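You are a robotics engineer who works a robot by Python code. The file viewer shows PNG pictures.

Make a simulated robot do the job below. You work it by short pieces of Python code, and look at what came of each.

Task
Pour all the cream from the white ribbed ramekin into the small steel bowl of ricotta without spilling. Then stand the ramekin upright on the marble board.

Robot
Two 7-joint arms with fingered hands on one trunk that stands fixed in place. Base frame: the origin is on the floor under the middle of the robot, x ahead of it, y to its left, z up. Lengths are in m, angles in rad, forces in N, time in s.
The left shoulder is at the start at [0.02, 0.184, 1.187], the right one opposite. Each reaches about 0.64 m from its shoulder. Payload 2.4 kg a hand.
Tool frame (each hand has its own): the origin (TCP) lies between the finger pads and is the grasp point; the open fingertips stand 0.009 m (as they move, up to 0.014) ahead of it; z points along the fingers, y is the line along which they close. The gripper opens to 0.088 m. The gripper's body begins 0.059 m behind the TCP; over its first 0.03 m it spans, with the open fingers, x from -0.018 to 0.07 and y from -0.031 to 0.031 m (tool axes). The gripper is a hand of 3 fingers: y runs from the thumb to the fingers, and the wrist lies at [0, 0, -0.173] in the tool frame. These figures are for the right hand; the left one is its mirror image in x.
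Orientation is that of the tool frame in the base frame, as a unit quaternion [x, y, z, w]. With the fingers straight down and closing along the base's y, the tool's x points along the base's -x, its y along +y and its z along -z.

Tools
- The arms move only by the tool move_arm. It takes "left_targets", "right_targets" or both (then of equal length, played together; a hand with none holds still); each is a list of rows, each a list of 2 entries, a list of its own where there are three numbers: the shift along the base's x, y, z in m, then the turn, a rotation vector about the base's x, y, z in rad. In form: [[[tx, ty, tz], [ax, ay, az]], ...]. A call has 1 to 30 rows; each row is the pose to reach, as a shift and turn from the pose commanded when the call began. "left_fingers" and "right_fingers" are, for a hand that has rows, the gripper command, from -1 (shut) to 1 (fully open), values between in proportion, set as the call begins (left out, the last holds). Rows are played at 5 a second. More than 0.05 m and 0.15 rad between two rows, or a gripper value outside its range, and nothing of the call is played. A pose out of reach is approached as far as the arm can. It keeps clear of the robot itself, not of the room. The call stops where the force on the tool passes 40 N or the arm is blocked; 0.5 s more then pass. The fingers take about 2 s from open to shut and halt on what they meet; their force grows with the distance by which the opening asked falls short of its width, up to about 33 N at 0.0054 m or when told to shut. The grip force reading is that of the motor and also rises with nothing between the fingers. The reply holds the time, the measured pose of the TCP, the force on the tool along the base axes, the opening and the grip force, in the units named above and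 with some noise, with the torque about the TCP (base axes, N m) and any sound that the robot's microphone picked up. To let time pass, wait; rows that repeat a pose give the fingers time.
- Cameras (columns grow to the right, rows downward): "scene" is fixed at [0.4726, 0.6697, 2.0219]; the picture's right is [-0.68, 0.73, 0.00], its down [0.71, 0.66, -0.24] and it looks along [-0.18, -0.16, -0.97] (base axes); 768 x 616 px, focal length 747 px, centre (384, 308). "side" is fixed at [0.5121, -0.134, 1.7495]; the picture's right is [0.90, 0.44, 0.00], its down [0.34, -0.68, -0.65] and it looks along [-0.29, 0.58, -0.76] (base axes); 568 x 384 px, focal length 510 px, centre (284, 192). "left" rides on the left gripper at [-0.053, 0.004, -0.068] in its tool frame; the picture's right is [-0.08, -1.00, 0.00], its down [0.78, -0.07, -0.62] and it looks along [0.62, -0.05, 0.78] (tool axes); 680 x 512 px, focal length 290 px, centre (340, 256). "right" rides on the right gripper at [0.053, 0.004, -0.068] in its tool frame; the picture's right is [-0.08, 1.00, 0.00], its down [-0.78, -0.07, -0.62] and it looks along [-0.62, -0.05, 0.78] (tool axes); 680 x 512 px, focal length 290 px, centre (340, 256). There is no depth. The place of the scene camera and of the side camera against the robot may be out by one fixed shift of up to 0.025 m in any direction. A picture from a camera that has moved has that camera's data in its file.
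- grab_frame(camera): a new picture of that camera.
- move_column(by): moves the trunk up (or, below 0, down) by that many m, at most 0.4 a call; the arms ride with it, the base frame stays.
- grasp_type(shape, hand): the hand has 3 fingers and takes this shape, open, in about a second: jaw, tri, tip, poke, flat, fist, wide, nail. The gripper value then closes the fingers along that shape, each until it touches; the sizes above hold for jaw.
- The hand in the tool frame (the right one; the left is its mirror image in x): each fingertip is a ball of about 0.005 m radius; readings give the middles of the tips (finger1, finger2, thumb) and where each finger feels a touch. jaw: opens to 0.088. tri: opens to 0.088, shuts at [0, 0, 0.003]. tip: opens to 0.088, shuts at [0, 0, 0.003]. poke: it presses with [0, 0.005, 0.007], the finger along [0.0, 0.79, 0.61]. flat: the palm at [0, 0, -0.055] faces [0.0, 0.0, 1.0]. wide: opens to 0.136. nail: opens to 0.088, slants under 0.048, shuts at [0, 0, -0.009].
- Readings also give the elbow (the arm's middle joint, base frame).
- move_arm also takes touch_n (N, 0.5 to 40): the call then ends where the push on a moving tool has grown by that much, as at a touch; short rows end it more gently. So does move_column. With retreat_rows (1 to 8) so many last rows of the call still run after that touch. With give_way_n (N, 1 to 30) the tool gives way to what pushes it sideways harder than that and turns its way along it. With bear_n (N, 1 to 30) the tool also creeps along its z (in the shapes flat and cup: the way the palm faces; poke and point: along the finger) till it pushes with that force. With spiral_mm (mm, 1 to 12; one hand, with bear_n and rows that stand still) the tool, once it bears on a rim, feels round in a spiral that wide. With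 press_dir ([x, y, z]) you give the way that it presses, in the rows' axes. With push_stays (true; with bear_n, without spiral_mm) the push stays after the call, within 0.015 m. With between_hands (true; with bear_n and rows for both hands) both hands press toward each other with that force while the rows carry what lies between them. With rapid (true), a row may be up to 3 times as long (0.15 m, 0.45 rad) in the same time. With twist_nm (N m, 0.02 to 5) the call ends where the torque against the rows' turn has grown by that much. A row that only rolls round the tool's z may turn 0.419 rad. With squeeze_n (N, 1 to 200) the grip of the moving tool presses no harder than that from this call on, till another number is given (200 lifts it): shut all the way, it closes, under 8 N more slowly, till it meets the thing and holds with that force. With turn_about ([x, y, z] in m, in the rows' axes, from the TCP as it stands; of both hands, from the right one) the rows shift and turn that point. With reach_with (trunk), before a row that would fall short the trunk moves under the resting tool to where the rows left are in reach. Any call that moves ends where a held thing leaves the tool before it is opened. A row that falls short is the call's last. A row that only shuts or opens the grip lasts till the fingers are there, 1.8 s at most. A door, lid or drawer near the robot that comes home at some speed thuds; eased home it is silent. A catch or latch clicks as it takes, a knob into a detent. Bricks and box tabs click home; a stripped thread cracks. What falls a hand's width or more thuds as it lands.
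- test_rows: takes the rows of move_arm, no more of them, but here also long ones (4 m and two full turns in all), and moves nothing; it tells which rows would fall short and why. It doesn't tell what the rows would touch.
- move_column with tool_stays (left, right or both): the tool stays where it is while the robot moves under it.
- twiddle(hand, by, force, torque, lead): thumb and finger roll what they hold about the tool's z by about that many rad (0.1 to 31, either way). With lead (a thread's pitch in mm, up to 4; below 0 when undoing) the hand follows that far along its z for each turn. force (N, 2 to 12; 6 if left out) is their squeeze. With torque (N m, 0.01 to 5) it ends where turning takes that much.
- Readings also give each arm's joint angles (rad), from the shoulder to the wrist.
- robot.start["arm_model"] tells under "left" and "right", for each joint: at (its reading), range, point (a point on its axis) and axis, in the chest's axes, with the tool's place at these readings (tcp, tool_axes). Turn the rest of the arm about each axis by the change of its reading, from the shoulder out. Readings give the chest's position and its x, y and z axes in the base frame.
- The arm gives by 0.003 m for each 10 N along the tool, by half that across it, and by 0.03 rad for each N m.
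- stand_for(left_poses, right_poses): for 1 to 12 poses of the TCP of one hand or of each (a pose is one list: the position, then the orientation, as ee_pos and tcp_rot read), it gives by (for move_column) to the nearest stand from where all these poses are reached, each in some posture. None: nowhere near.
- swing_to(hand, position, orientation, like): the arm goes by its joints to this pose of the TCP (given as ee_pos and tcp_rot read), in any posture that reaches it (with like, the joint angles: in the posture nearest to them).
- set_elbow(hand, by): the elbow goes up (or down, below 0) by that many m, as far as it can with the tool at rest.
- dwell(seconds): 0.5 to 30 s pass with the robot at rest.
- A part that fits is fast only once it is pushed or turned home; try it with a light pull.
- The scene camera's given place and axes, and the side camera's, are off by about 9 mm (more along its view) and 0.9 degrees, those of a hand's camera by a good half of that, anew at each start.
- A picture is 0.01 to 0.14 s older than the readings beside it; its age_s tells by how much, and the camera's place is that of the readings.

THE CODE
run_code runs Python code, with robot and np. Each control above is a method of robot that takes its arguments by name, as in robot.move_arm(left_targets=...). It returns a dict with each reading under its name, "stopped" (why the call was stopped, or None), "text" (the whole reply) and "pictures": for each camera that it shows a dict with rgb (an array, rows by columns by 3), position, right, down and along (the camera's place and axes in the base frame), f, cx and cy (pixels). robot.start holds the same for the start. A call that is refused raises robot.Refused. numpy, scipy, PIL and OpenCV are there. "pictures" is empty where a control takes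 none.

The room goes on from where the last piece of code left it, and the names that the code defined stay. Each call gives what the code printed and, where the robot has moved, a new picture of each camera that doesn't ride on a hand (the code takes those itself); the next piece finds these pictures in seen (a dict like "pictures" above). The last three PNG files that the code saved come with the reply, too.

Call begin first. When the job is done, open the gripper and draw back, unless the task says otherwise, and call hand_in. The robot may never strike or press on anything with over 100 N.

Request:
begin()

```text
The code runs in /workdir/runs/start0.
clock: 0.0
left_ee_pos: [0.2715, 0.3729, 1.3299]
left_tcp_rot: [0.0, 1.0, 0.001, 0.0]
left_contact_force: [0.3, 0.2, 0.4]
left_ft_torque: [0.0, 0.0, -0.03]
left_width: 0.0879
left_grasp_force: 0.1
left_shape: jaw
left_fingertips: [[-0.0084, 0.0488, 0.0025], [0.008, 0.0494, 0.0036], [0.0003, -0.0494, 0.003]]
left_joint angles: [2.763, 0.195, -0.757, 0.764, 0.134, -1.965, 0.853]
left_elbow: [0.1243, 0.2491, 1.3944]
right_ee_pos: [0.2243, 0.0238, 1.3202]
right_tcp_rot: [0.0, 1.0, -0.001, 0.001]
right_contact_force: [-0.2, 0.2, -0.2]
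right_ft_torque: [-0.03, -0.03, -0.03]
right_width: 0.088
right_grasp_force: 0.0
right_shape: jaw
right_fingertips: [[0.0081, 0.0488, 0.0035], [-0.0082, 0.0488, 0.0039], [0.0003, -0.0505, 0.0029]]
right_joint angles: [2.838, -0.077, 1.052, 1.073, -0.236, -1.841, -0.597]
right_elbow: [0.1013, -0.1445, 1.4059]
trunk travel left (down, up): [-0.4, 0.43]
chest position: [-0.0002, 0.0002, 1.187]
chest axes: [[1.0, 0.0, -0.0002], [0.0, 1.0, -0.0001], [0.0002, 0.0001, 1.0]]
at 0 s; pictures: scene, side
```

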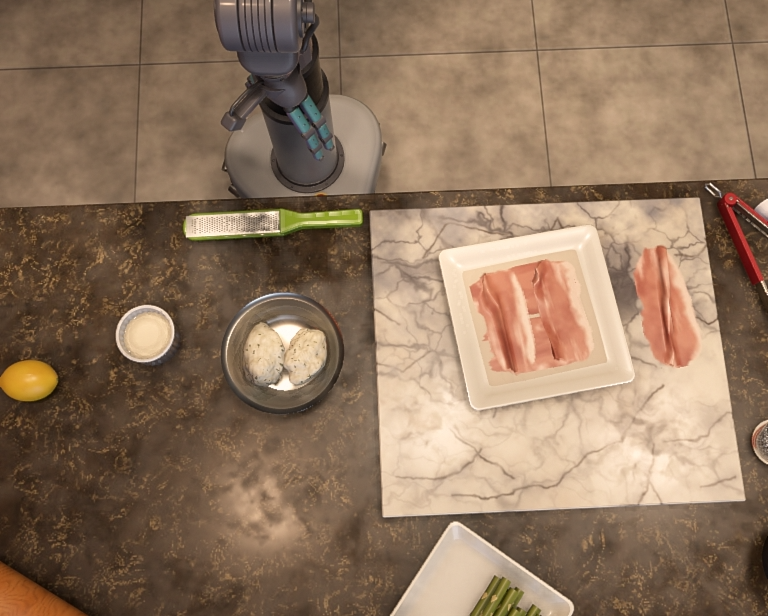

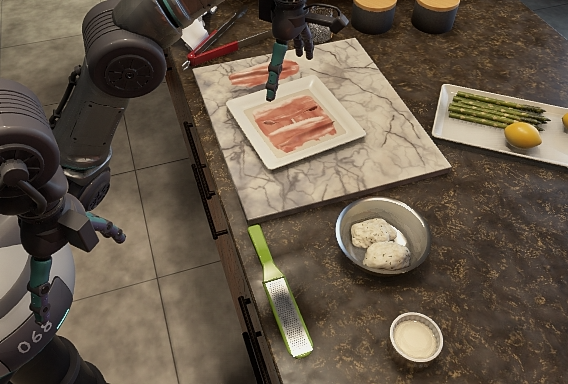

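```python
import json
from PIL import Image
s=robot.start
for k,v in s.items():
    if k not in ('pictures','text'): print(k, v)
for c,p in s['pictures'].items():
    print(c,{k:v for k,v in p.items() if k!='rgb'})
for c in ['left','right']:
    r=robot.grab_frame(camera=c)
    p=r['pictures'][c]
    print(c,{k:v for k,v in p.items() if k!='rgb'})
    Image.fromarray(p['rgb']).save(f'{c}.png')
Image.fromarray(s['pictures']['scene']['rgb']).resize((1536,1232),Image.LANCZOS).save('scene2.png')
```

```text
stopped None
clock 0.0
left_ee_pos [0.2715, 0.3729, 1.3299]
left_tcp_rot [0.0, 1.0, 0.001, 0.0]
left_contact_force [0.3, 0.2, 0.4]
left_ft_torque [0.0, 0.0, -0.03]
left_width 0.0879
left_grasp_force 0.1
left_shape jaw
left_fingertips [[-0.0084, 0.0488, 0.0025], [0.008, 0.0494, 0.0036], [0.0003, -0.0494, 0.003]]
left_joint angles [2.763, 0.195, -0.757, 0.764, 0.134, -1.965, 0.853]
left_elbow [0.1243, 0.2491, 1.3944]
right_ee_pos [0.2243, 0.0238, 1.3202]
right_tcp_rot [0.0, 1.0, -0.001, 0.001]
right_contact_force [-0.2, 0.2, -0.2]
right_ft_torque [-0.03, -0.03, -0.03]
right_width 0.088
right_grasp_force 0.0
right_shape jaw
right_fingertips [[0.0081, 0.0488, 0.0035], [-0.0082, 0.0488, 0.0039], [0.0003, -0.0505, 0.0029]]
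right_joint angles [2.838, -0.077, 1.052, 1.073, -0.236, -1.841, -0.597]
right_elbow [0.1013, -0.1445, 1.4059]
trunk travel left (down, up) [-0.4, 0.43]
chest position [-0.0002, 0.0002, 1.187]
chest axes [[1.0, 0.0, -0.0002], [0.0, 1.0, -0.0001], [0.0002, 0.0001, 1.0]]
arm_model {'left': {'at': [2.76251, 0.19583, -0.7573, 0.76498, 0.13352, -1.96594, 0.85312], 'range': [[-1.15192, 2.96706], [-0.40143, 2.56563], [-2.56563, 2.56563], [0.03491, 2.51327], [-2.86234, 2.86234], [-2.00713, 2.00713], [-3.00197, 3.00197]], 'point': [[0.0198, 0.123, 0.0002], [0.0198, 0.1842, 0.0003], [0.0458, 0.1981, 0.0657], [0.123, 0.2484, 0.208], [0.1668, 0.282, 0.2591], [0.2712, 0.3732, 0.317], [0.2712, 0.3732, 0.262]], 'axis': [[0.0, -1.0, -0.0001], [-0.9291, 0.0, 0.3699], [-0.3628, -0.1945, -0.9113], [-0.6905, 0.7128, 0.1227], [-0.6951, -0.607, -0.3853], [0.6577, -0.7533, 0.0001], [-0.0003, -0.0001, 1.0]], 'slides': [False, False, False, False, False, False, False], 'tcp': [0.2713, 0.3732, 0.1439], 'tool_axes': [[-1.0, 0.0, -0.0003], [0.0, 1.0, 0.0001], [0.0003, 0.0001, -1.0]]}, 'right': {'at': [2.83756, -0.07592, 1.05208, 1.0739, -0.23544, -1.84115, -0.59673], 'range': [[-1.15192, 2.96706], [-0.40143, 2.56563], [-2.56563, 2.56563], [0.03491, 2.51327], [-2.86234, 2.86234], [-2.00713, 2.00713], [-3.00197, 3.00197]], 'point': [[0.0198, -0.1233, 0.0002], [0.0198, -0.1845, 0.0002], [0.0412, -0.179, 0.0685], [0.103, -0.1436, 0.2223], [0.1425, -0.0964, 0.2657], [0.2236, 0.0234, 0.306], [0.2237, 0.0234, 0.251]], 'axis': [[0.0, -1.0, -0.0001], [0.9542, 0.0, -0.2993], [0.2984, 0.0758, 0.9514], [-0.8399, 0.4943, 0.2241], [0.5407, 0.7974, 0.2679], [0.8275, -0.5614, 0.0007], [0.0011, 0.0004, -1.0]], 'slides': [False, False, False, False, False, False, False], 'tcp': [0.2238, 0.0234, 0.1329], 'tool_axes':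 [[-1.0, -0.0007, -0.0011], [-0.0007, 1.0, 0.0004], [0.0011, 0.0004, -1.0]]}}
scene {'position': array([0.4726, 0.6697, 2.0219]), 'right': array([-0.6808,  0.7325,  0.    ]), 'down': array([ 0.7107,  0.6606, -0.242 ]), 'along': array([-0.1773, -0.1648, -0.9703]), 'f': 747.2, 'cx': 384.0, 'cy': 308.0, 'age_s': 0.047}
right {'position': array([0.1719, 0.0292, 1.3877]), 'right': array([ 8.500e-02,  9.964e-01, -5.000e-04]), 'down': array([ 0.7804, -0.0662,  0.6218]), 'along': array([ 0.6195, -0.0533, -0.7832]), 'f': 290.2, 'cx': 340.0, 'cy': 256.0, 'age_s': 0.023}
left {'position': array([0.3245, 0.3795, 1.3977]), 'right': array([ 8.530e-02, -9.964e-01,  1.000e-04]), 'down': array([-0.7809, -0.0668,  0.6211]), 'along': array([-0.6189, -0.053 , -0.7837]), 'f': 290.2, 'cx': 340.0, 'cy': 256.0, 'age_s': 0.038}
side {'position': array([ 0.5121, -0.134 ,  1.7495]), 'right': array([0.8967, 0.4426, 0.    ]), 'down': array([ 0.3379, -0.6845, -0.646 ]), 'along': array([-0.2859,  0.5793, -0.7634]), 'f': 510.4, 'cx': 284.0, 'cy': 192.0, 'age_s': 0.021}
left {'position': array([0.3245, 0.3795, 1.3977]), 'right': array([ 8.530e-02, -9.964e-01,  1.000e-04]), 'down': array([-0.7809, -0.0668,  0.6211]), 'along': array([-0.6189, -0.053 , -0.7837]), 'f': 290.2, 'cx': 340.0, 'cy': 256.0, 'age_s': 0.038}
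right {'position': array([0.1719, 0.0292, 1.3877]), 'right': array([ 8.500e-02,  9.964e-01, -5.000e-04]), 'down': array([ 0.7804, -0.0662,  0.6218]), 'along': array([ 0.6195, -0.0533, -0.7832]), 'f': 290.2, 'cx': 340.0, 'cy': 256.0, 'age_s': 0.023}
at 0 s; pictures: left.png, right.png, scene2.png
```

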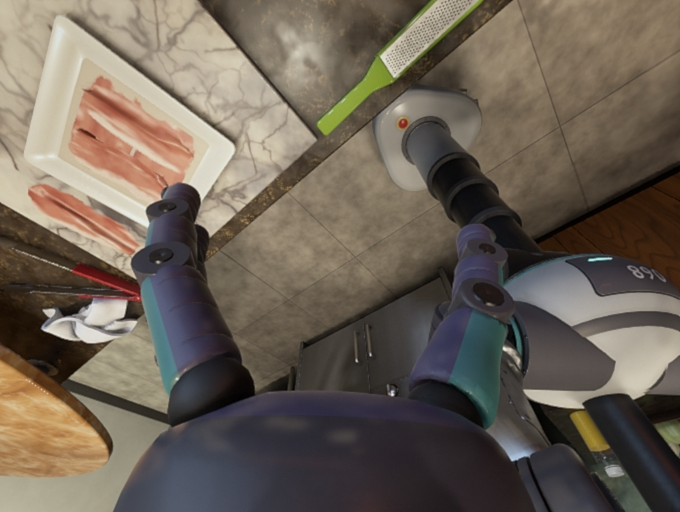

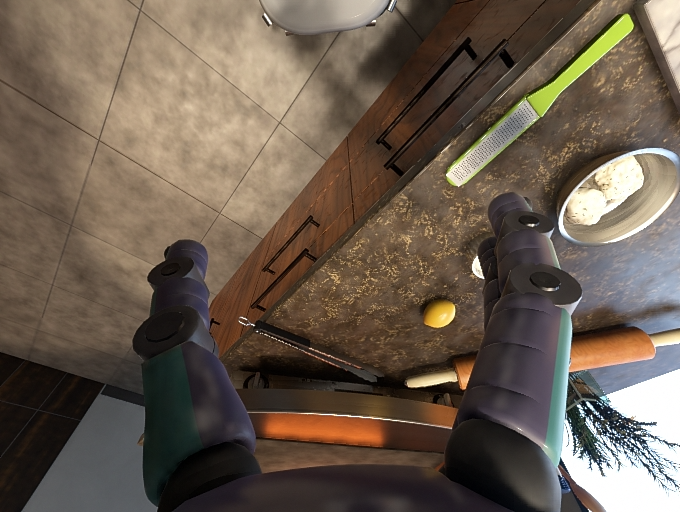

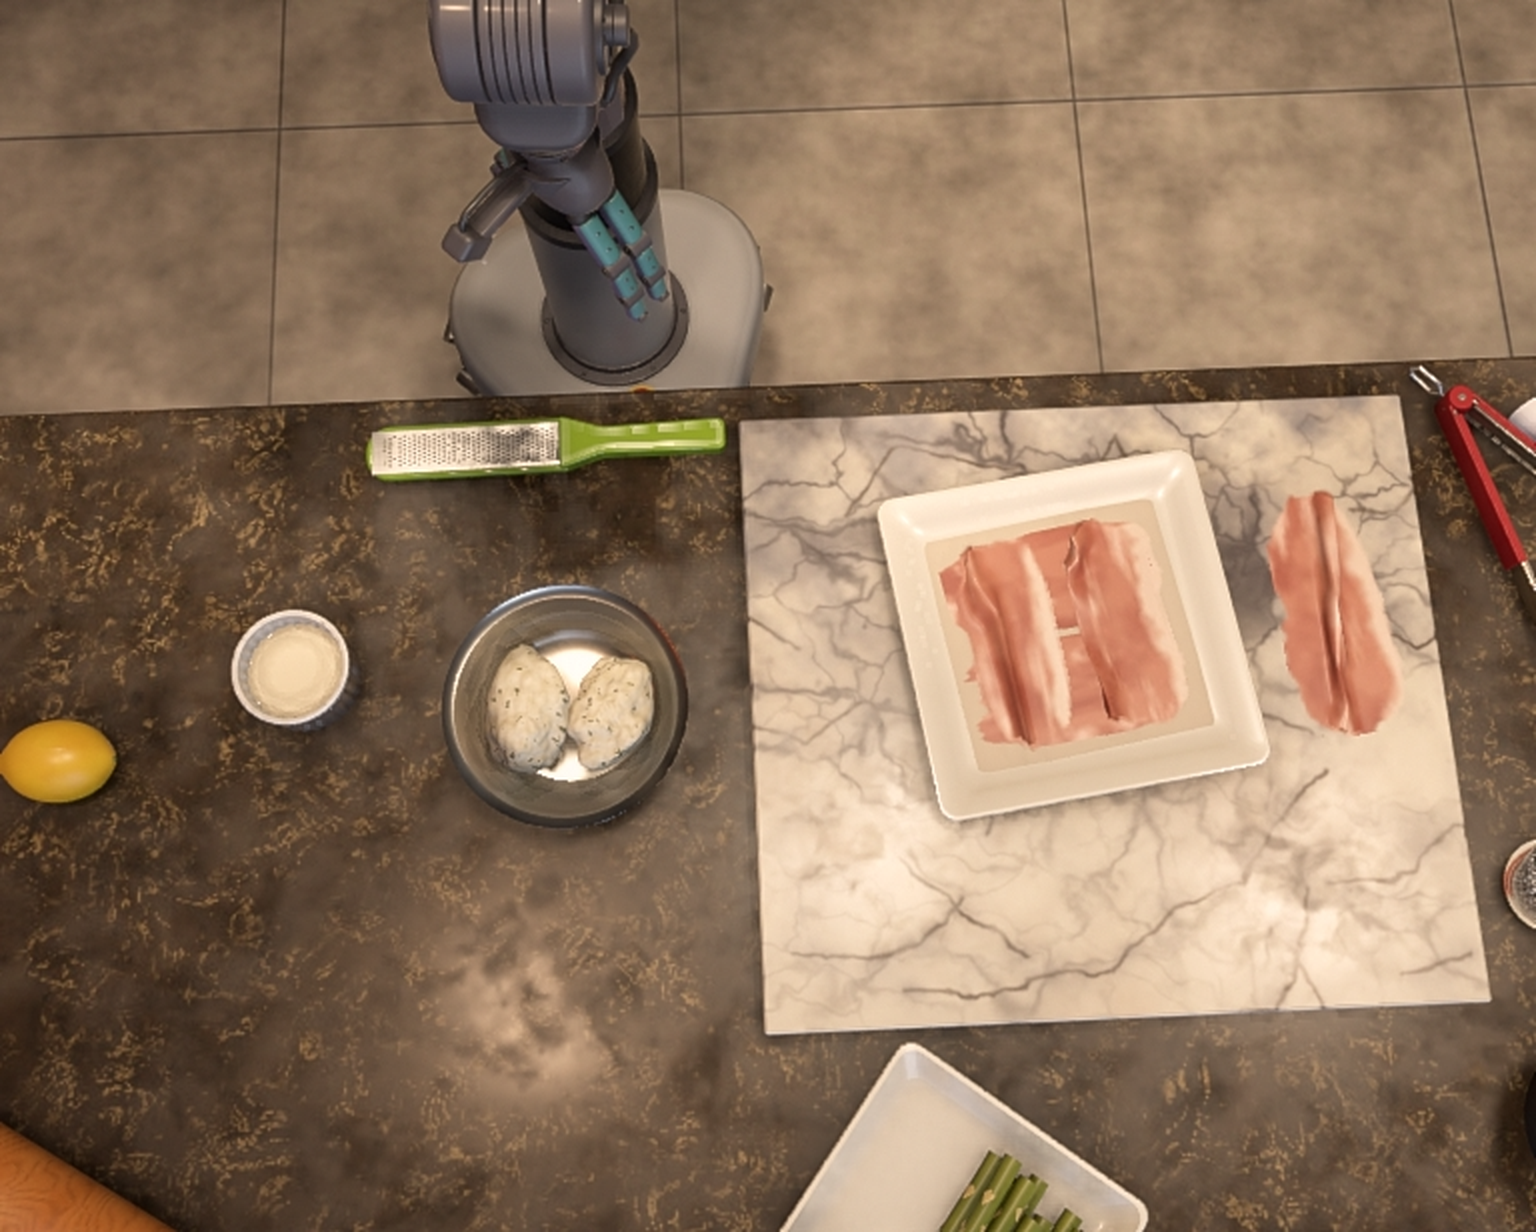

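```python
from scipy.spatial.transform import Rotation as Rot
def ray(p,u,v):
    d=p['along']+p['right']*(u-p['cx'])/p['f']+p['down']*(v-p['cy'])/p['f']
    return np.array(p['position']),d/np.linalg.norm(d)
def tri(obs):
    A=np.zeros((3,3));b=np.zeros(3)
    rs=[ray(*o) for o in obs]
    for o,d in rs:
        M=np.eye(3)-np.outer(d,d);A+=M;b+=M@o
    x=np.linalg.solve(A,b)
    return x,[round(float(np.linalg.norm(np.cross(x-o,d))),4) for o,d in rs]
def onz(p,u,v,z):
    o,d=ray(p,u,v);return o+d*(z-o[2])/d[2]
def proj(p,x):
    d=np.array(x)-p['position'];z=d@p['along']
    return np.stack([p['cx']+p['f']*(d@p['right'])/z,p['cy']+p['f']*(d@p['down'])/z],-1)
np.set_printoptions(precision=4,suppress=True)
S0=s['pictures']['scene'];D0=s['pictures']['side']
R0=robot.grab_frame(camera='right')['pictures']['right'];L0=robot.grab_frame(camera='left')['pictures']['left']
print('ram',tri([(S0,145.5,333.5),(D0,416,336)]))
print('bowl',tri([(S0,283,353),(D0,383,234)]))
print('board near',tri([(S0,370,211),(D0,247,220)]), tri([(S0,370,211),(D0,247,220),(L0,317,139)]))
print('board far',tri([(S0,383,517),(D0,451,166)]))
print('board 3',tri([(S0,699,198),(D0,193,69)]))
print('board 4',tri([(S0,745,500),(D0,355,38)]))
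print('grater tip',tri([(S0,362,216),(D0,254,226),(R0,628,19),(L0,322,129)]))
print('lemon',tri([(S0,29,381),(R0,438,313)]))
def crop(p,box,sc,name):
    im=Image.fromarray(p['rgb']).crop(box)
    im.resize((im.width*sc,im.height*sc),Image.BICUBIC).save(name)
crop(D0,(320,180,480,380),5,'a.png')
crop(S0,(100,270,360,430),5,'b.png')
```

```text
ram (array([0.5431, 0.271 , 0.9843]), [0.0024, 0.0024])
bowl (array([0.4307, 0.4345, 0.987 ]), [0.0028, 0.0028])
board near (array([0.1824, 0.3706, 0.9587]), [0.0006, 0.0006]) (array([0.1844, 0.3826, 0.9548]), [0.013, 0.0092, 0.0208])
board far (array([0.4986, 0.6893, 0.9569]), [0.003, 0.003])
board 3 (array([-0.1679,  0.7227,  0.9674]), [0.0012, 0.0012])
board 4 (array([0.1448, 1.0374, 0.9643]), [0.0036, 0.0036])
grater tip (array([0.1963, 0.3769, 0.9419]), [0.0145, 0.0024, 0.005, 0.02])
lemon (array([0.6969, 0.1989, 0.9622]), [0.0082, 0.0082])
at 0 s; pictures: a.png, b.png
```

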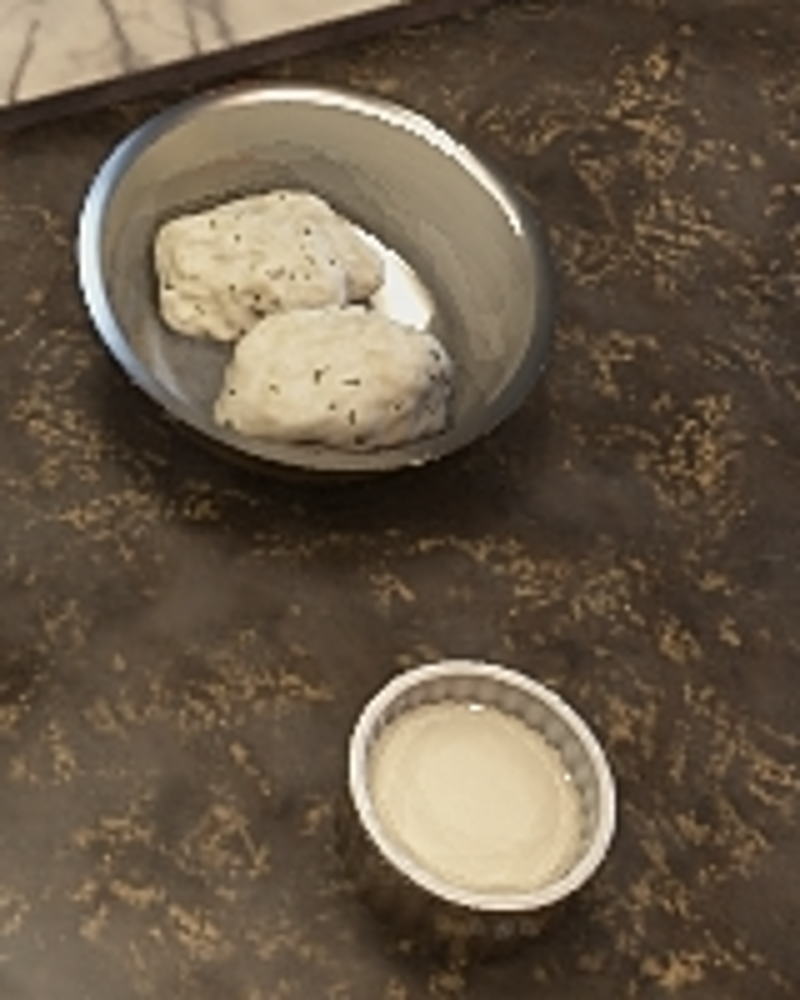

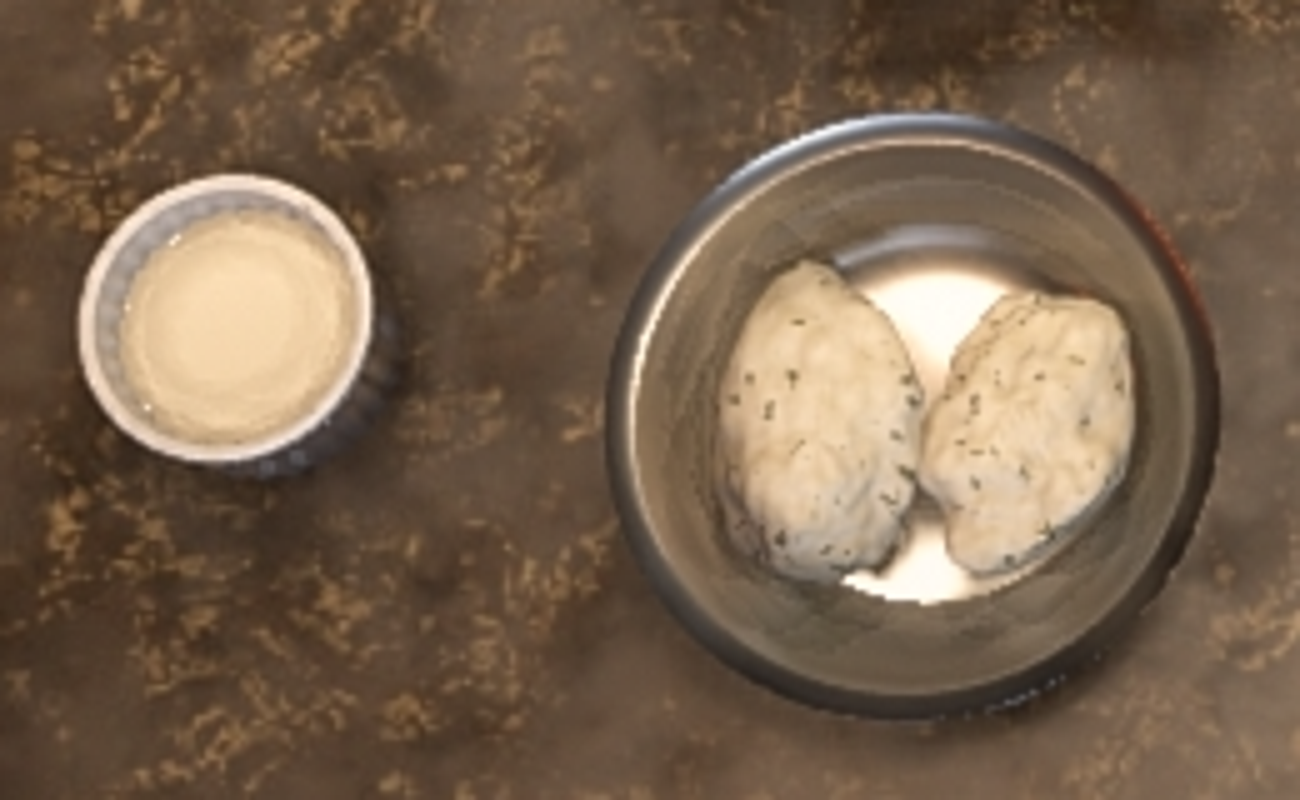

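```python
AM=s['arm_model']['left']
AT=np.array(AM['at']);RNG=np.array(AM['range']);PT=np.array(AM['point']);AX=np.array(AM['axis']);AX/=np.linalg.norm(AX,axis=1)[:,None]
TCP0=np.array(AM['tcp']);TA=np.array(AM['tool_axes']).T
def fk(q,chest=1.187):
    R=np.eye(3);t=np.zeros(3);pts=[]
    for i in range(7):
        pts.append(R@PT[i]+t)
        Ri=Rot.from_rotvec(AX[i]*(q[i]-AT[i])).as_matrix()
        t=t+R@(PT[i]-Ri@PT[i]);R=R@Ri
    off=np.array([0,0,chest])
    return R@TCP0+t+off,R@TA,np.array(pts)+off
def ori(yaw,pitch):
    # tool z heading yaw, pitched down by pitch (deg); camera side (-x) up
    y,p=np.radians(yaw),np.radians(pitch)
    z=np.array([np.cos(y)*np.cos(p),np.sin(y)*np.cos(p),-np.sin(p)])
    yy=np.array([-np.sin(y),np.cos(y),0]);x=np.cross(yy,z)
    return np.stack([x,yy,z],1)
last={}
def upd(r):
    global last
    last=r;return r
def cur(r=None):
    r=r or last
    return np.array(r['left_ee_pos']),Rot.from_quat(r['left_tcp_rot']).as_matrix()
def show(r):
    print({k:r[k] for k in r if k in('stopped','clock','left_ee_pos','left_tcp_rot','left_contact_force','left_ft_torque','left_width','left_grasp_force','left_joint angles','left_elbow','chest position')})
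def rows_to(p0,R0_,p1,R1,dp=0.03,da=0.1,n=None):
    rv=Rot.from_matrix(R1@R0_.T).as_rotvec();d=np.array(p1)-p0
    n=n or int(max(1,np.ceil(np.linalg.norm(d)/dp),np.ceil(np.linalg.norm(rv)/da)))
    return [[(d*k/n).tolist(),(rv*k/n).tolist()] for k in range(1,n+1)]
upd(s)
print(fk(s['left_joint angles']))
p0,Rr=cur()
rows=rows_to(p0,Rr,[0.42,0.27,1.15],ori(5,25))
print(len(rows))
print(robot.test_rows(left_targets=rows)['text'])
```

```text
(array([0.2716, 0.373 , 1.3314]), array([[-1.    ,  0.001 ,  0.0025],
       [ 0.001 ,  1.    ,  0.0017],
       [-0.0025,  0.0017, -1.    ]]), array([[0.0198, 0.123 , 1.1872],
       [0.0198, 0.1842, 1.1873],
       [0.0458, 0.198 , 1.2527],
       [0.1229, 0.2482, 1.3951],
       [0.1667, 0.2817, 1.4463],
       [0.2711, 0.3728, 1.5045],
       [0.2712, 0.3728, 1.4495]]))
12
every row is in reach
left fingertips at the last pose, as now bent (base frame): [[0.422, 0.32, 1.156], [0.415, 0.319, 1.142], [0.427, 0.221, 1.149]]
at 0 s; pictures: scene, side
```

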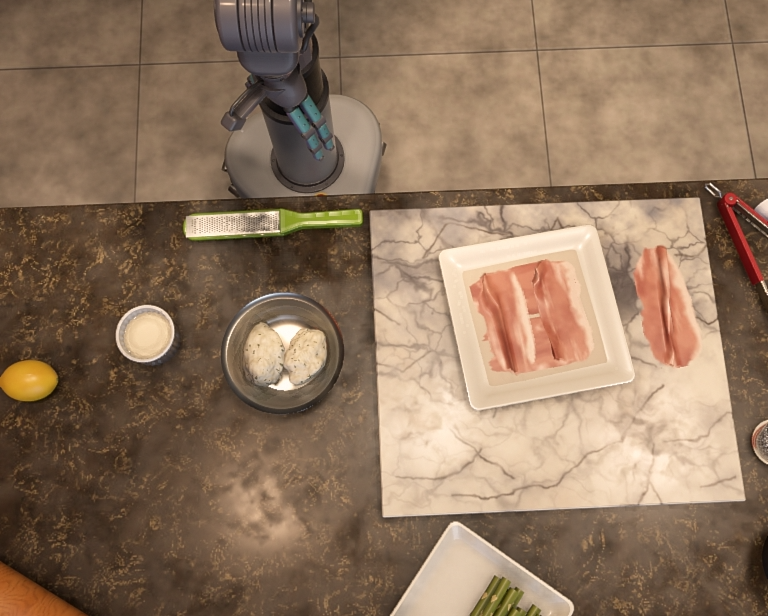

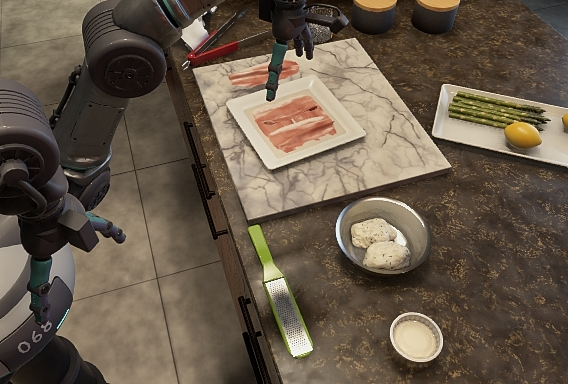

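```python
r=upd(robot.move_arm(left_targets=rows));show(r)
r=upd(robot.grasp_type(shape='wide',hand='left'));show(r);print(r['left_fingertips'])
def grab(c,name=None,sc=1):
    r=robot.grab_frame(camera=c);p=r['pictures'][c]
    if name:
        im=Image.fromarray(p['rgb']);im.resize((im.width*sc,im.height*sc),Image.BICUBIC).save(name)
    return p
L1=grab('left','l1.png',2)
```

```text
{'stopped': None, 'clock': 3.0, 'left_ee_pos': [0.4182, 0.2706, 1.1504], 'left_tcp_rot': [-0.035, 0.842, 0.022, 0.538], 'left_contact_force': [-0.2, 0.2, -1.0], 'left_ft_torque': [-0.05, 0.02, -0.02], 'left_width': 0.0879, 'left_grasp_force': 0.0, 'left_joint angles': [2.637, -0.218, -0.492, 2.204, 2.55, -0.782, -0.846], 'left_elbow': [0.1542, 0.1456, 1.3844], 'chest position': [-0.0002, 0.0002, 1.1873]}
{'stopped': None, 'clock': 3.9, 'left_ee_pos': [0.4187, 0.2707, 1.1504], 'left_tcp_rot': [-0.035, 0.842, 0.021, 0.538], 'left_contact_force': [0.0, 0.2, -0.2], 'left_ft_torque': [-0.01, 0.0, 0.03], 'left_width': 0.1356, 'left_grasp_force': 0.1, 'left_joint angles': [2.635, -0.216, -0.492, 2.203, 2.55, -0.782, -0.845], 'left_elbow': [0.1558, 0.1452, 1.3837], 'chest position': [-0.0002, 0.0002, 1.1873]}
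[[-0.0079, 0.0716, -0.0118], [0.0082, 0.0715, -0.0115], [-0.0003, -0.0716, -0.0143]]
at 4 s; pictures: scene, side, l1.png
```

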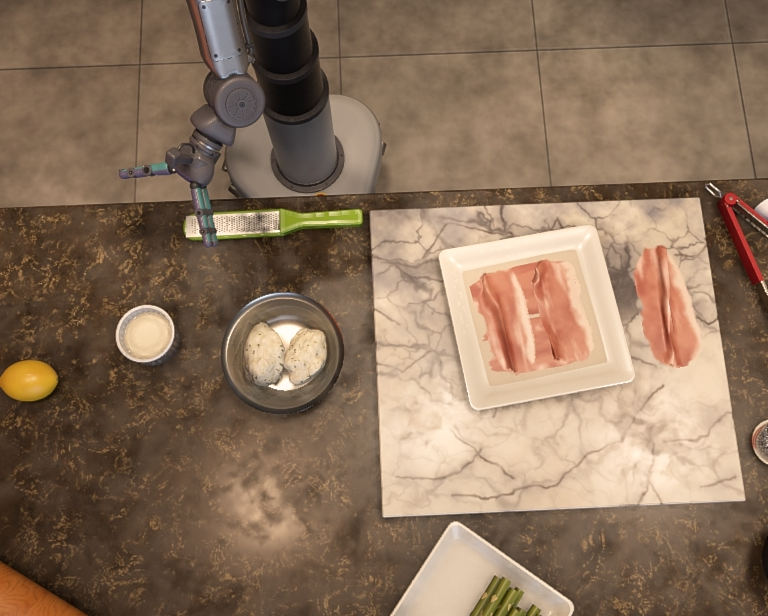

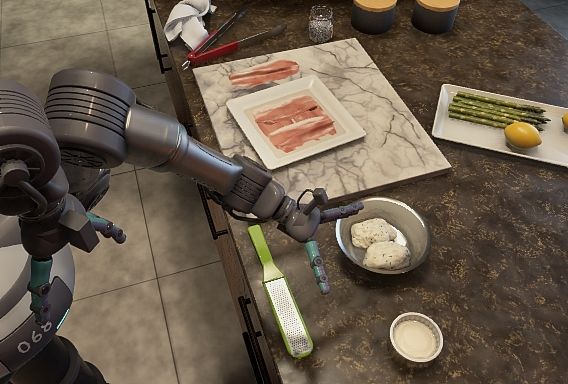

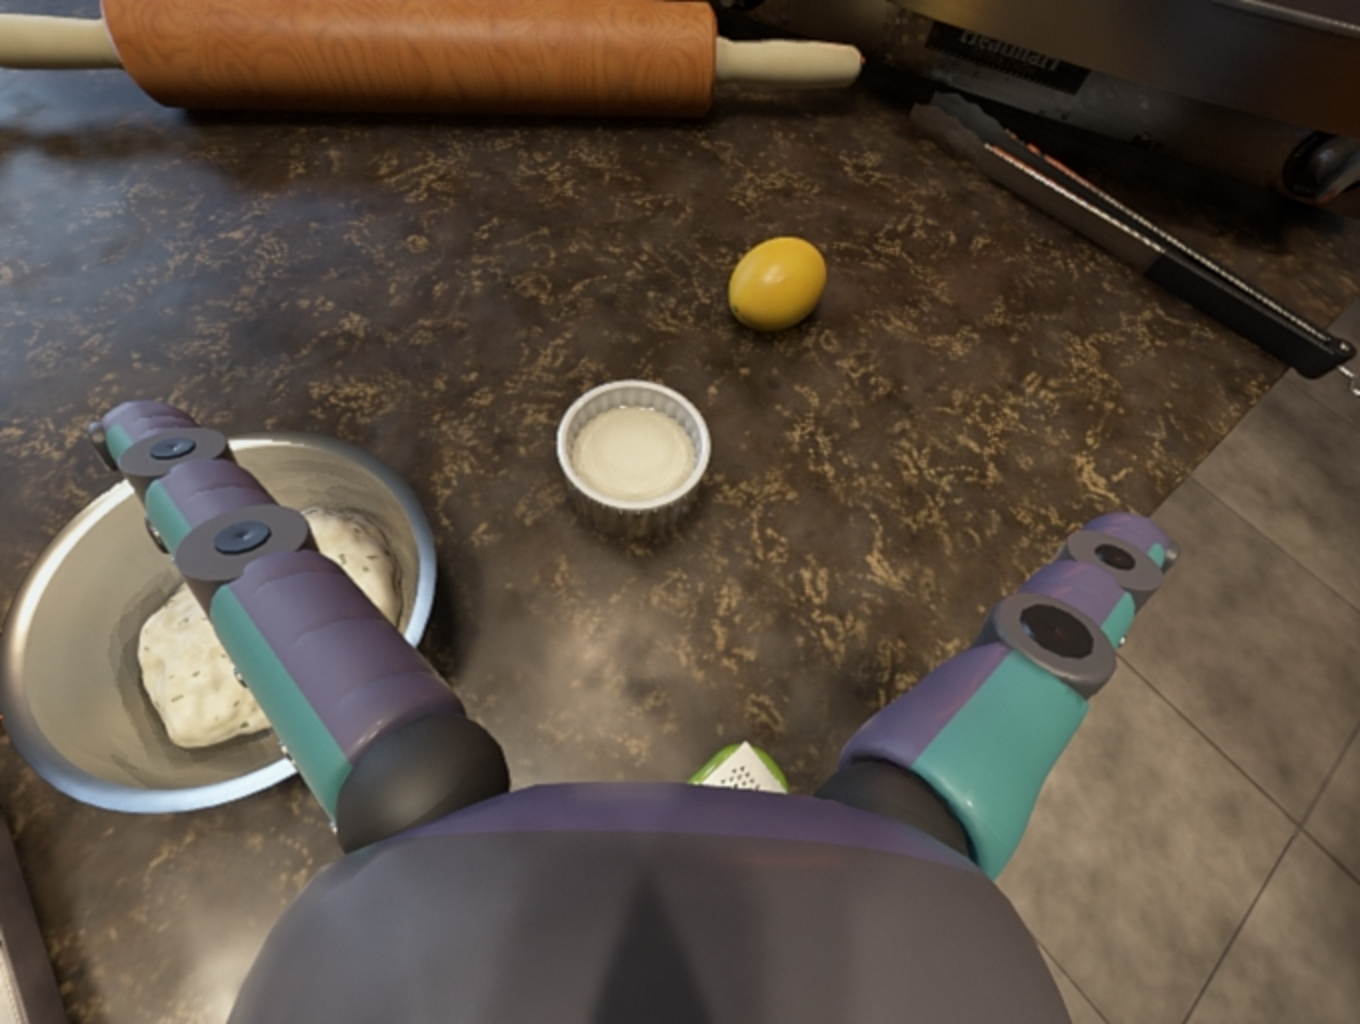

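```python
CP=np.array([0.42,0.27,1.15]);CR=ori(5,25)
def go(p,R=None,dp=0.03,da=0.1,n=None,hold=0,**kw):
    global CP,CR
    R=CR if R is None else R
    rows=rows_to(CP,CR,p,R,dp,da,n)
    rows+= [rows[-1]]*hold
    r=upd(robot.move_arm(left_targets=rows,**kw))
    if r['stopped'] is None: CP,CR=np.array(p,float),R
    else: CP,CR=cur(r)
    show(r);return r
go([0.53,0.28,1.10],ori(5,35))
L2=grab('left','l2.png',2)
go([0.42,0.43,1.13],ori(5,35))
L3=grab('left','l3.png',2)
go([0.43,0.27,1.05],ori(5,15))
L4=grab('left','l4.png',2)
```

```text
{'stopped': None, 'clock': 5.3, 'left_ee_pos': [0.5293, 0.2803, 1.0983], 'left_tcp_rot': [-0.037, 0.886, 0.019, 0.463], 'left_contact_force': [0.0, -0.2, -0.3], 'left_ft_torque': [-0.01, 0.0, 0.01], 'left_width': 0.136, 'left_grasp_force': 0.1, 'left_joint angles': [2.3, 0.089, -0.244, 1.461, 2.168, -0.232, -0.59], 'left_elbow': [0.2125, 0.2113, 1.3242], 'chest position': [-0.0002, 0.0002, 1.1865]}
{'stopped': None, 'clock': 7.1, 'left_ee_pos': [0.4198, 0.4317, 1.131], 'left_tcp_rot': [-0.036, 0.886, 0.018, 0.463], 'left_contact_force': [0.7, -0.1, 1.2], 'left_ft_torque': [0.02, 0.02, 0.0], 'left_width': 0.136, 'left_grasp_force': 0.2, 'left_joint angles': [2.67, 0.504, -0.557, 1.639, 1.508, -0.431, -0.44], 'left_elbow': [0.1337, 0.3105, 1.3591], 'chest position': [-0.0002, 0.0002, 1.1871]}
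{'stopped': None, 'clock': 9.2, 'left_ee_pos': [0.4295, 0.2713, 1.052], 'left_tcp_rot': [-0.036, 0.791, 0.027, 0.61], 'left_contact_force': [0.1, 0.0, -0.3], 'left_ft_torque': [-0.02, 0.01, 0.0], 'left_width': 0.136, 'left_grasp_force': 0.1, 'left_joint angles': [2.014, 1.117, 0.616, 2.133, -0.187, 1.0, 0.511], 'left_elbow': [0.1361, 0.3941, 1.2174], 'chest position': [-0.0002, 0.0002, 1.1867]}
at 9 s; pictures: scene, side, l2.png, l3.png, l4.png
```

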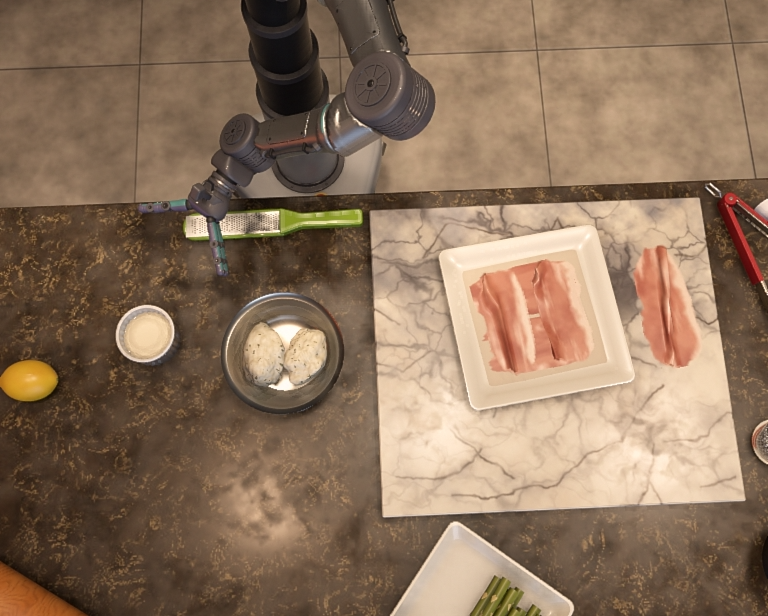

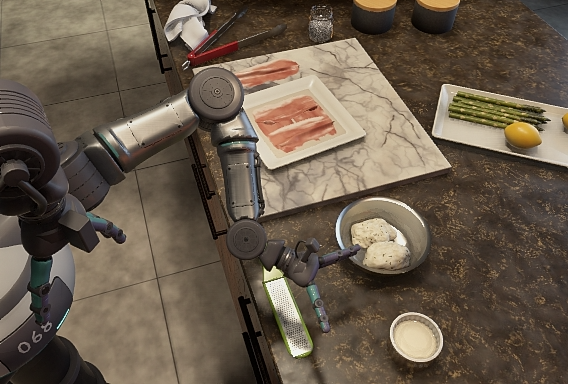

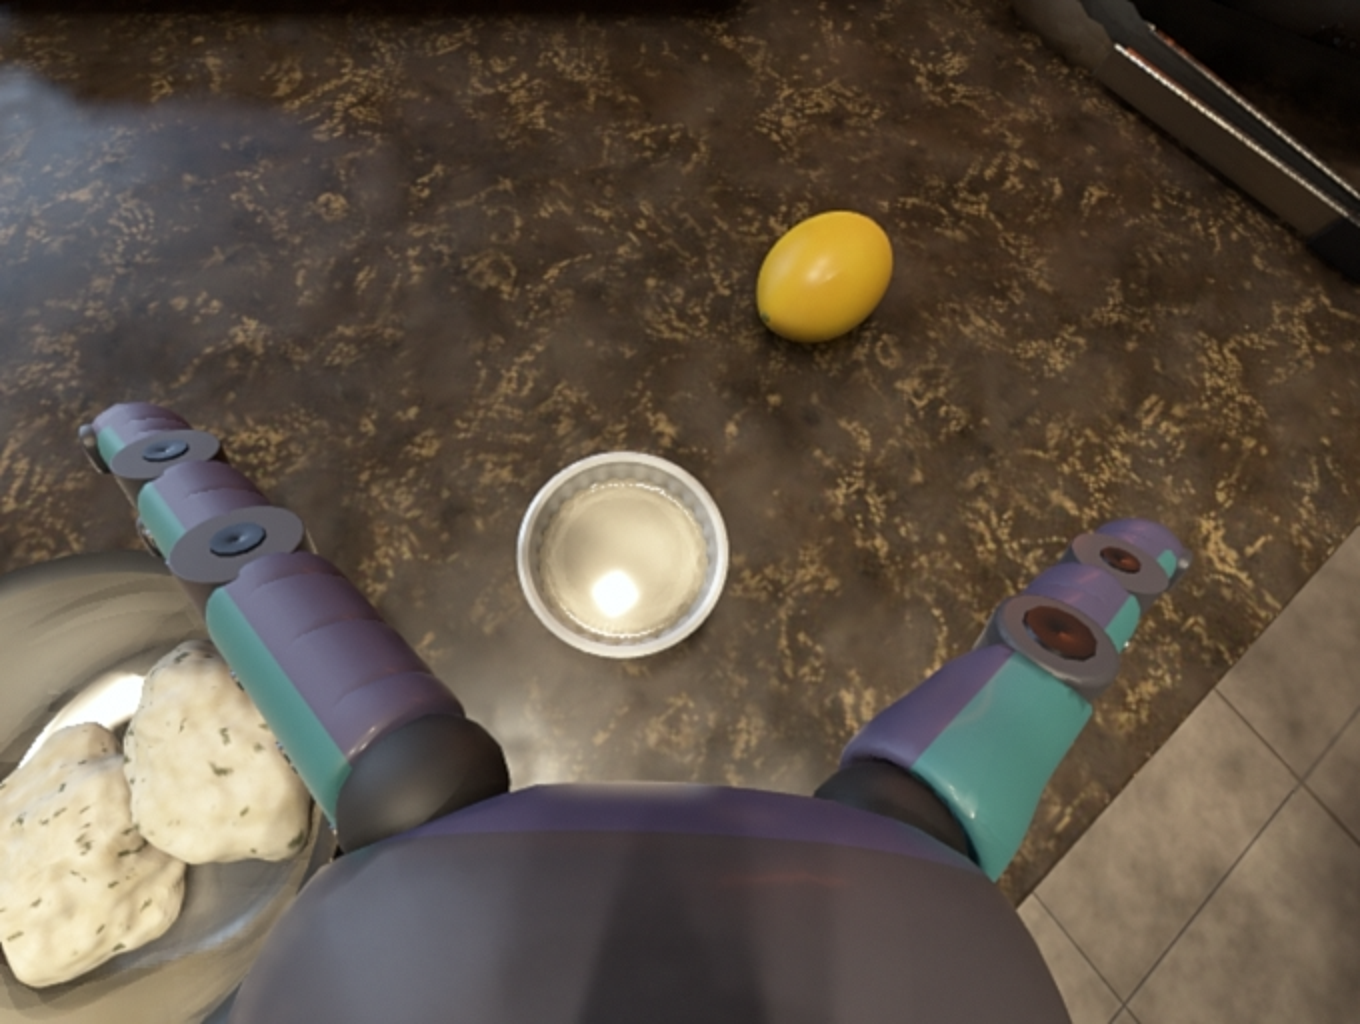

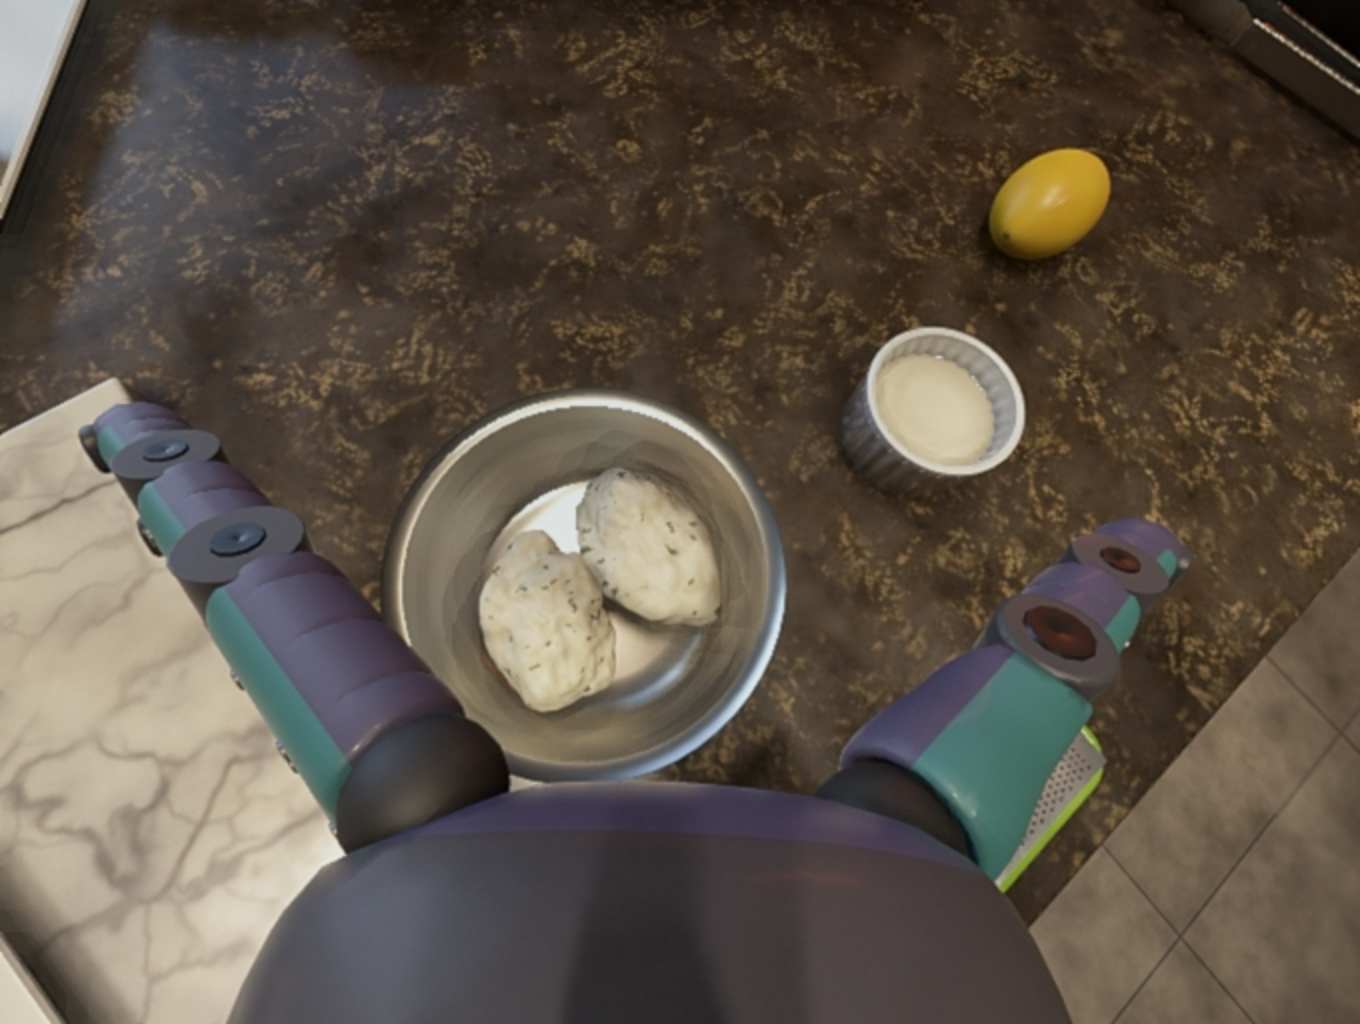

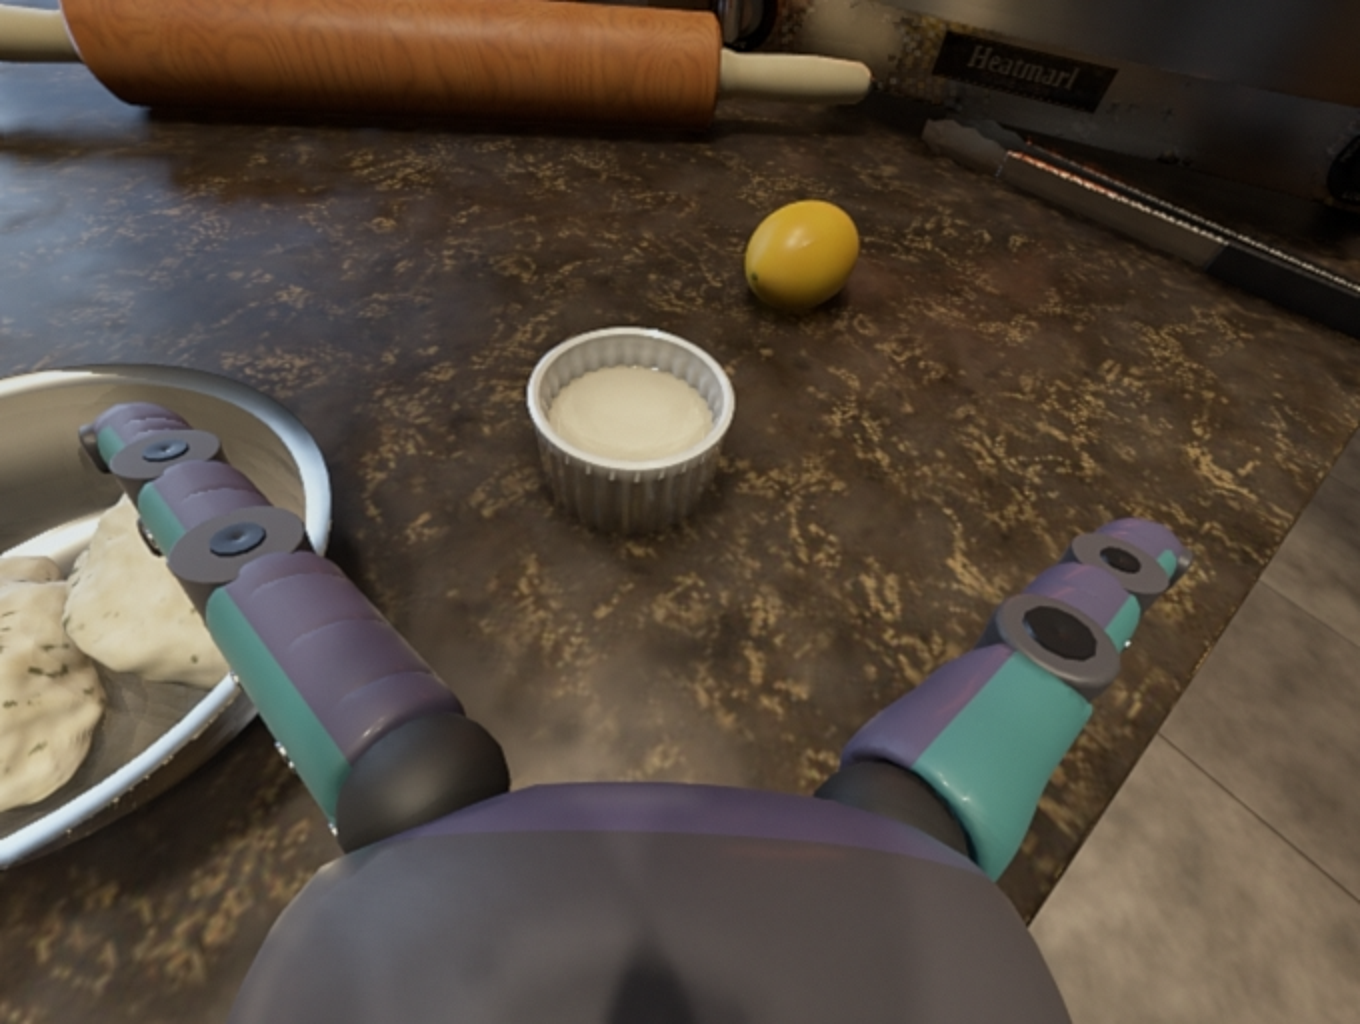

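```python
import cv2
from scipy.optimize import least_squares
Ls=[L1,L2,L3,L4]
def ortho(p,z,x0=0.35,x1=0.85,y0=0.0,y1=0.7,res=0.0008):
    X,Y=np.meshgrid(np.arange(x0,x1,res),np.arange(y0,y1,res),indexing='ij')
    P=np.stack([X,Y,np.full_like(X,z)],-1);uv=proj(p,P).astype(np.float32)
    return cv2.remap(p['rgb'],uv[...,0]-.5,uv[...,1]-.5,cv2.INTER_CUBIC),uv
sift=cv2.SIFT_create(contrastThreshold=0.015)
def feats(p,z=0.92):
    im,uv=ortho(p,z)
    k,d=sift.detectAndCompute(cv2.cvtColor(im,cv2.COLOR_RGB2GRAY),None)
    xy=np.array([a.pt for a in k]);P=np.stack([0.35+xy[:,1]*.0008,xy[:,0]*.0008,np.full(len(xy),z)],-1)
    return P,proj(p,P),d
F=[feats(p) for p in Ls+[S0,D0]]
M={}
for i in range(6):
  for j in range(i+1,6):
    m=cv2.BFMatcher().knnMatch(F[i][2],F[j][2],k=2)
    g=[(a.queryIdx,a.trainIdx) for a,b in m if a.distance<0.8*b.distance and np.linalg.norm(F[i][0][a.queryIdx]-F[j][0][a.trainIdx])<0.06]
    if len(g)<8: continue
    g=np.array(g);H,mask=cv2.findHomography(F[i][0][g[:,0],:2]*1000,F[j][0][g[:,1],:2]*1000,cv2.RANSAC,1.5)
    g=g[mask[:,0]>0];print(i,j,len(g))
    if len(g)>=12:M[i,j]=(F[i][1][g[:,0]],F[j][1][g[:,1]])
def adj(p,x):
    B=np.stack([p['right'],p['down'],p['along']],1)
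    B2=B@Rot.from_rotvec(x[:3]).as_matrix()
    q=dict(p);q['right'],q['down'],q['along']=B2.T;q['position']=p['position']+B@x[3:6];return q
def onzs(p,uv,z):
    d=p['along']+np.outer((uv[:,0]-p['cx'])/p['f'],p['right'])+np.outer((uv[:,1]-p['cy'])/p['f'],p['down'])
    return p['position']+d*((z-p['position'][2])/d[:,2])[:,None]
def res(x):
    cams=[adj(p,x[1:7]) for p in Ls]+[adj(S0,x[7:13]),adj(D0,x[13:19])]
    out=[]
    for (i,j),(a,b) in M.items():
        out.append(((onzs(cams[i],a,x[0])-onzs(cams[j],b,x[0]))[:,:2]/0.001/np.sqrt(len(a)/10)).ravel())
    out+= [x[1:4]/0.008,x[4:7]/0.004,x[7:10]/0.015,x[10:13]/0.02,x[13:16]/0.015,x[16:19]/0.02]
    return np.concatenate(out)
sol=least_squares(res,np.r_[0.92,np.zeros(18)]);X=sol.x;print(X,sol.cost)
```

```text
0 1 1521
0 2 2074
0 3 1670
0 4 1138
0 5 410
1 2 2107
1 3 1252
1 4 1603
1 5 629
2 3 1552
2 4 1516
2 5 842
3 4 1001
3 5 337
4 5 651
[ 0.9113 -0.0076  0.0069  0.0072  0.0013  0.0051 -0.0106 -0.0036  0.0194
  0.0065 -0.0026  0.0221 -0.0026  0.0029  0.0134 -0.006  -0.0043  0.0016
  0.0285] 59.127766056589124
at 9 s; pictures: none, as the robot has not moved
```

```python
ZC=X[0]
Lc=[adj(p,X[1:7]) for p in Ls];Sc=adj(S0,X[7:13]);Dc=adj(D0,X[13:19])
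def fitcirc(obs,x0):
    def f(x):
        return np.concatenate([np.linalg.norm(onzs(p,np.array(uv,float),x[2])[:,:2]-x[:2],axis=1)-x[3] for p,uv in obs])
    so=least_squares(f,x0);return so.x,np.abs(so.fun).max()
h=lambda a:np.array(a)/2
ram,e=fitcirc([(Lc[0],h([(557,445),(711,445),(633,380),(633,511)])),(Lc[1],h([(517,553),(729,553),(622,451),(622,658)])),(Lc[2],h([(866,388),(1025,412),(932,327),(958,476)])),(Lc[3],h([(527,398),(735,400),(630,327),(630,471)])),
 (Sc,np.array([(79,325),(375,305),(235,173),(220,465)])/5+[100,270]),(Dc,np.array([(350,770),(617,805),(460,659),(505,911)])/5+[320,180])],[0.54,0.27,0.96,0.04]);print(ram,e)
bowl,e=fitcirc([(Lc[0],h([(437,570),(270,433),(150,812),(0,670)])),(Lc[2],h([(383,590),(787,585),(590,389),(590,781)])),(Lc[3],h([(331,495),(115,364),(0,868)])),
 (Sc,np.array([(605,420),(1221,400),(920,111),(910,722)])/5+[100,270]),(Dc,np.array([(77,255),(556,305),(285,85),(360,474)])/5+[320,180])],[0.43,0.43,0.97,0.085]);print(bowl,e)
print('board near',tri([(Sc,370,211),(Dc,247,220)]))
print('board far',tri([(Sc,383,517),(Dc,451,166),(Lc[2],58,189)]))
print('board 3',tri([(Sc,699,198),(Dc,193,69)]))
print('board 4',tri([(Sc,745,500),(Dc,355,38)]))
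def circ(c,r,n=100,R=np.eye(3)):
    a=np.linspace(0,2*np.pi,n);return np.array(c)+(np.stack([r*np.cos(a),r*np.sin(a),0*a],1))@R.T
def overlay(p,curves,name,box=None,sc=3,gam=1):
    im=(255*(p['rgb']/255.)**gam).astype(np.uint8)
    box=box or (0,0,im.shape[1],im.shape[0])
    im=cv2.resize(im[box[1]:box[3],box[0]:box[2]],None,fx=sc,fy=sc,interpolation=cv2.INTER_CUBIC)
    for c in curves:
        for u in (proj(p,c)-box[:2])*sc: cv2.circle(im,(int(u[0]),int(u[1])),1,(255,0,0),-1)
    Image.fromarray(im).save(name)
cs=[circ(ram[:3],ram[3],60),circ([ram[0],ram[1],ZC],0.034,60)]
overlay(Lc[3],cs,'a.png',(240,140,400,290),6,0.6)
overlay(Lc[2],cs,'b.png',(390,140,550,290),6,0.6)
```

```text
[0.5457 0.2935 0.961  0.0424] 0.0011316464478847918
[0.4328 0.4589 0.9658 0.0877] 0.0009954663771602756
board near (array([0.18  , 0.3966, 0.9303]), [0.0, 0.0])
board far (array([0.5035, 0.7188, 0.9329]), [0.0009, 0.0011, 0.0003])
board 3 (array([-0.1815,  0.762 ,  0.9309]), [0.0034, 0.0034])
board 4 (array([0.142 , 1.0846, 0.9308]), [0.0011, 0.0011])
at 9 s; pictures: a.png, b.png
```

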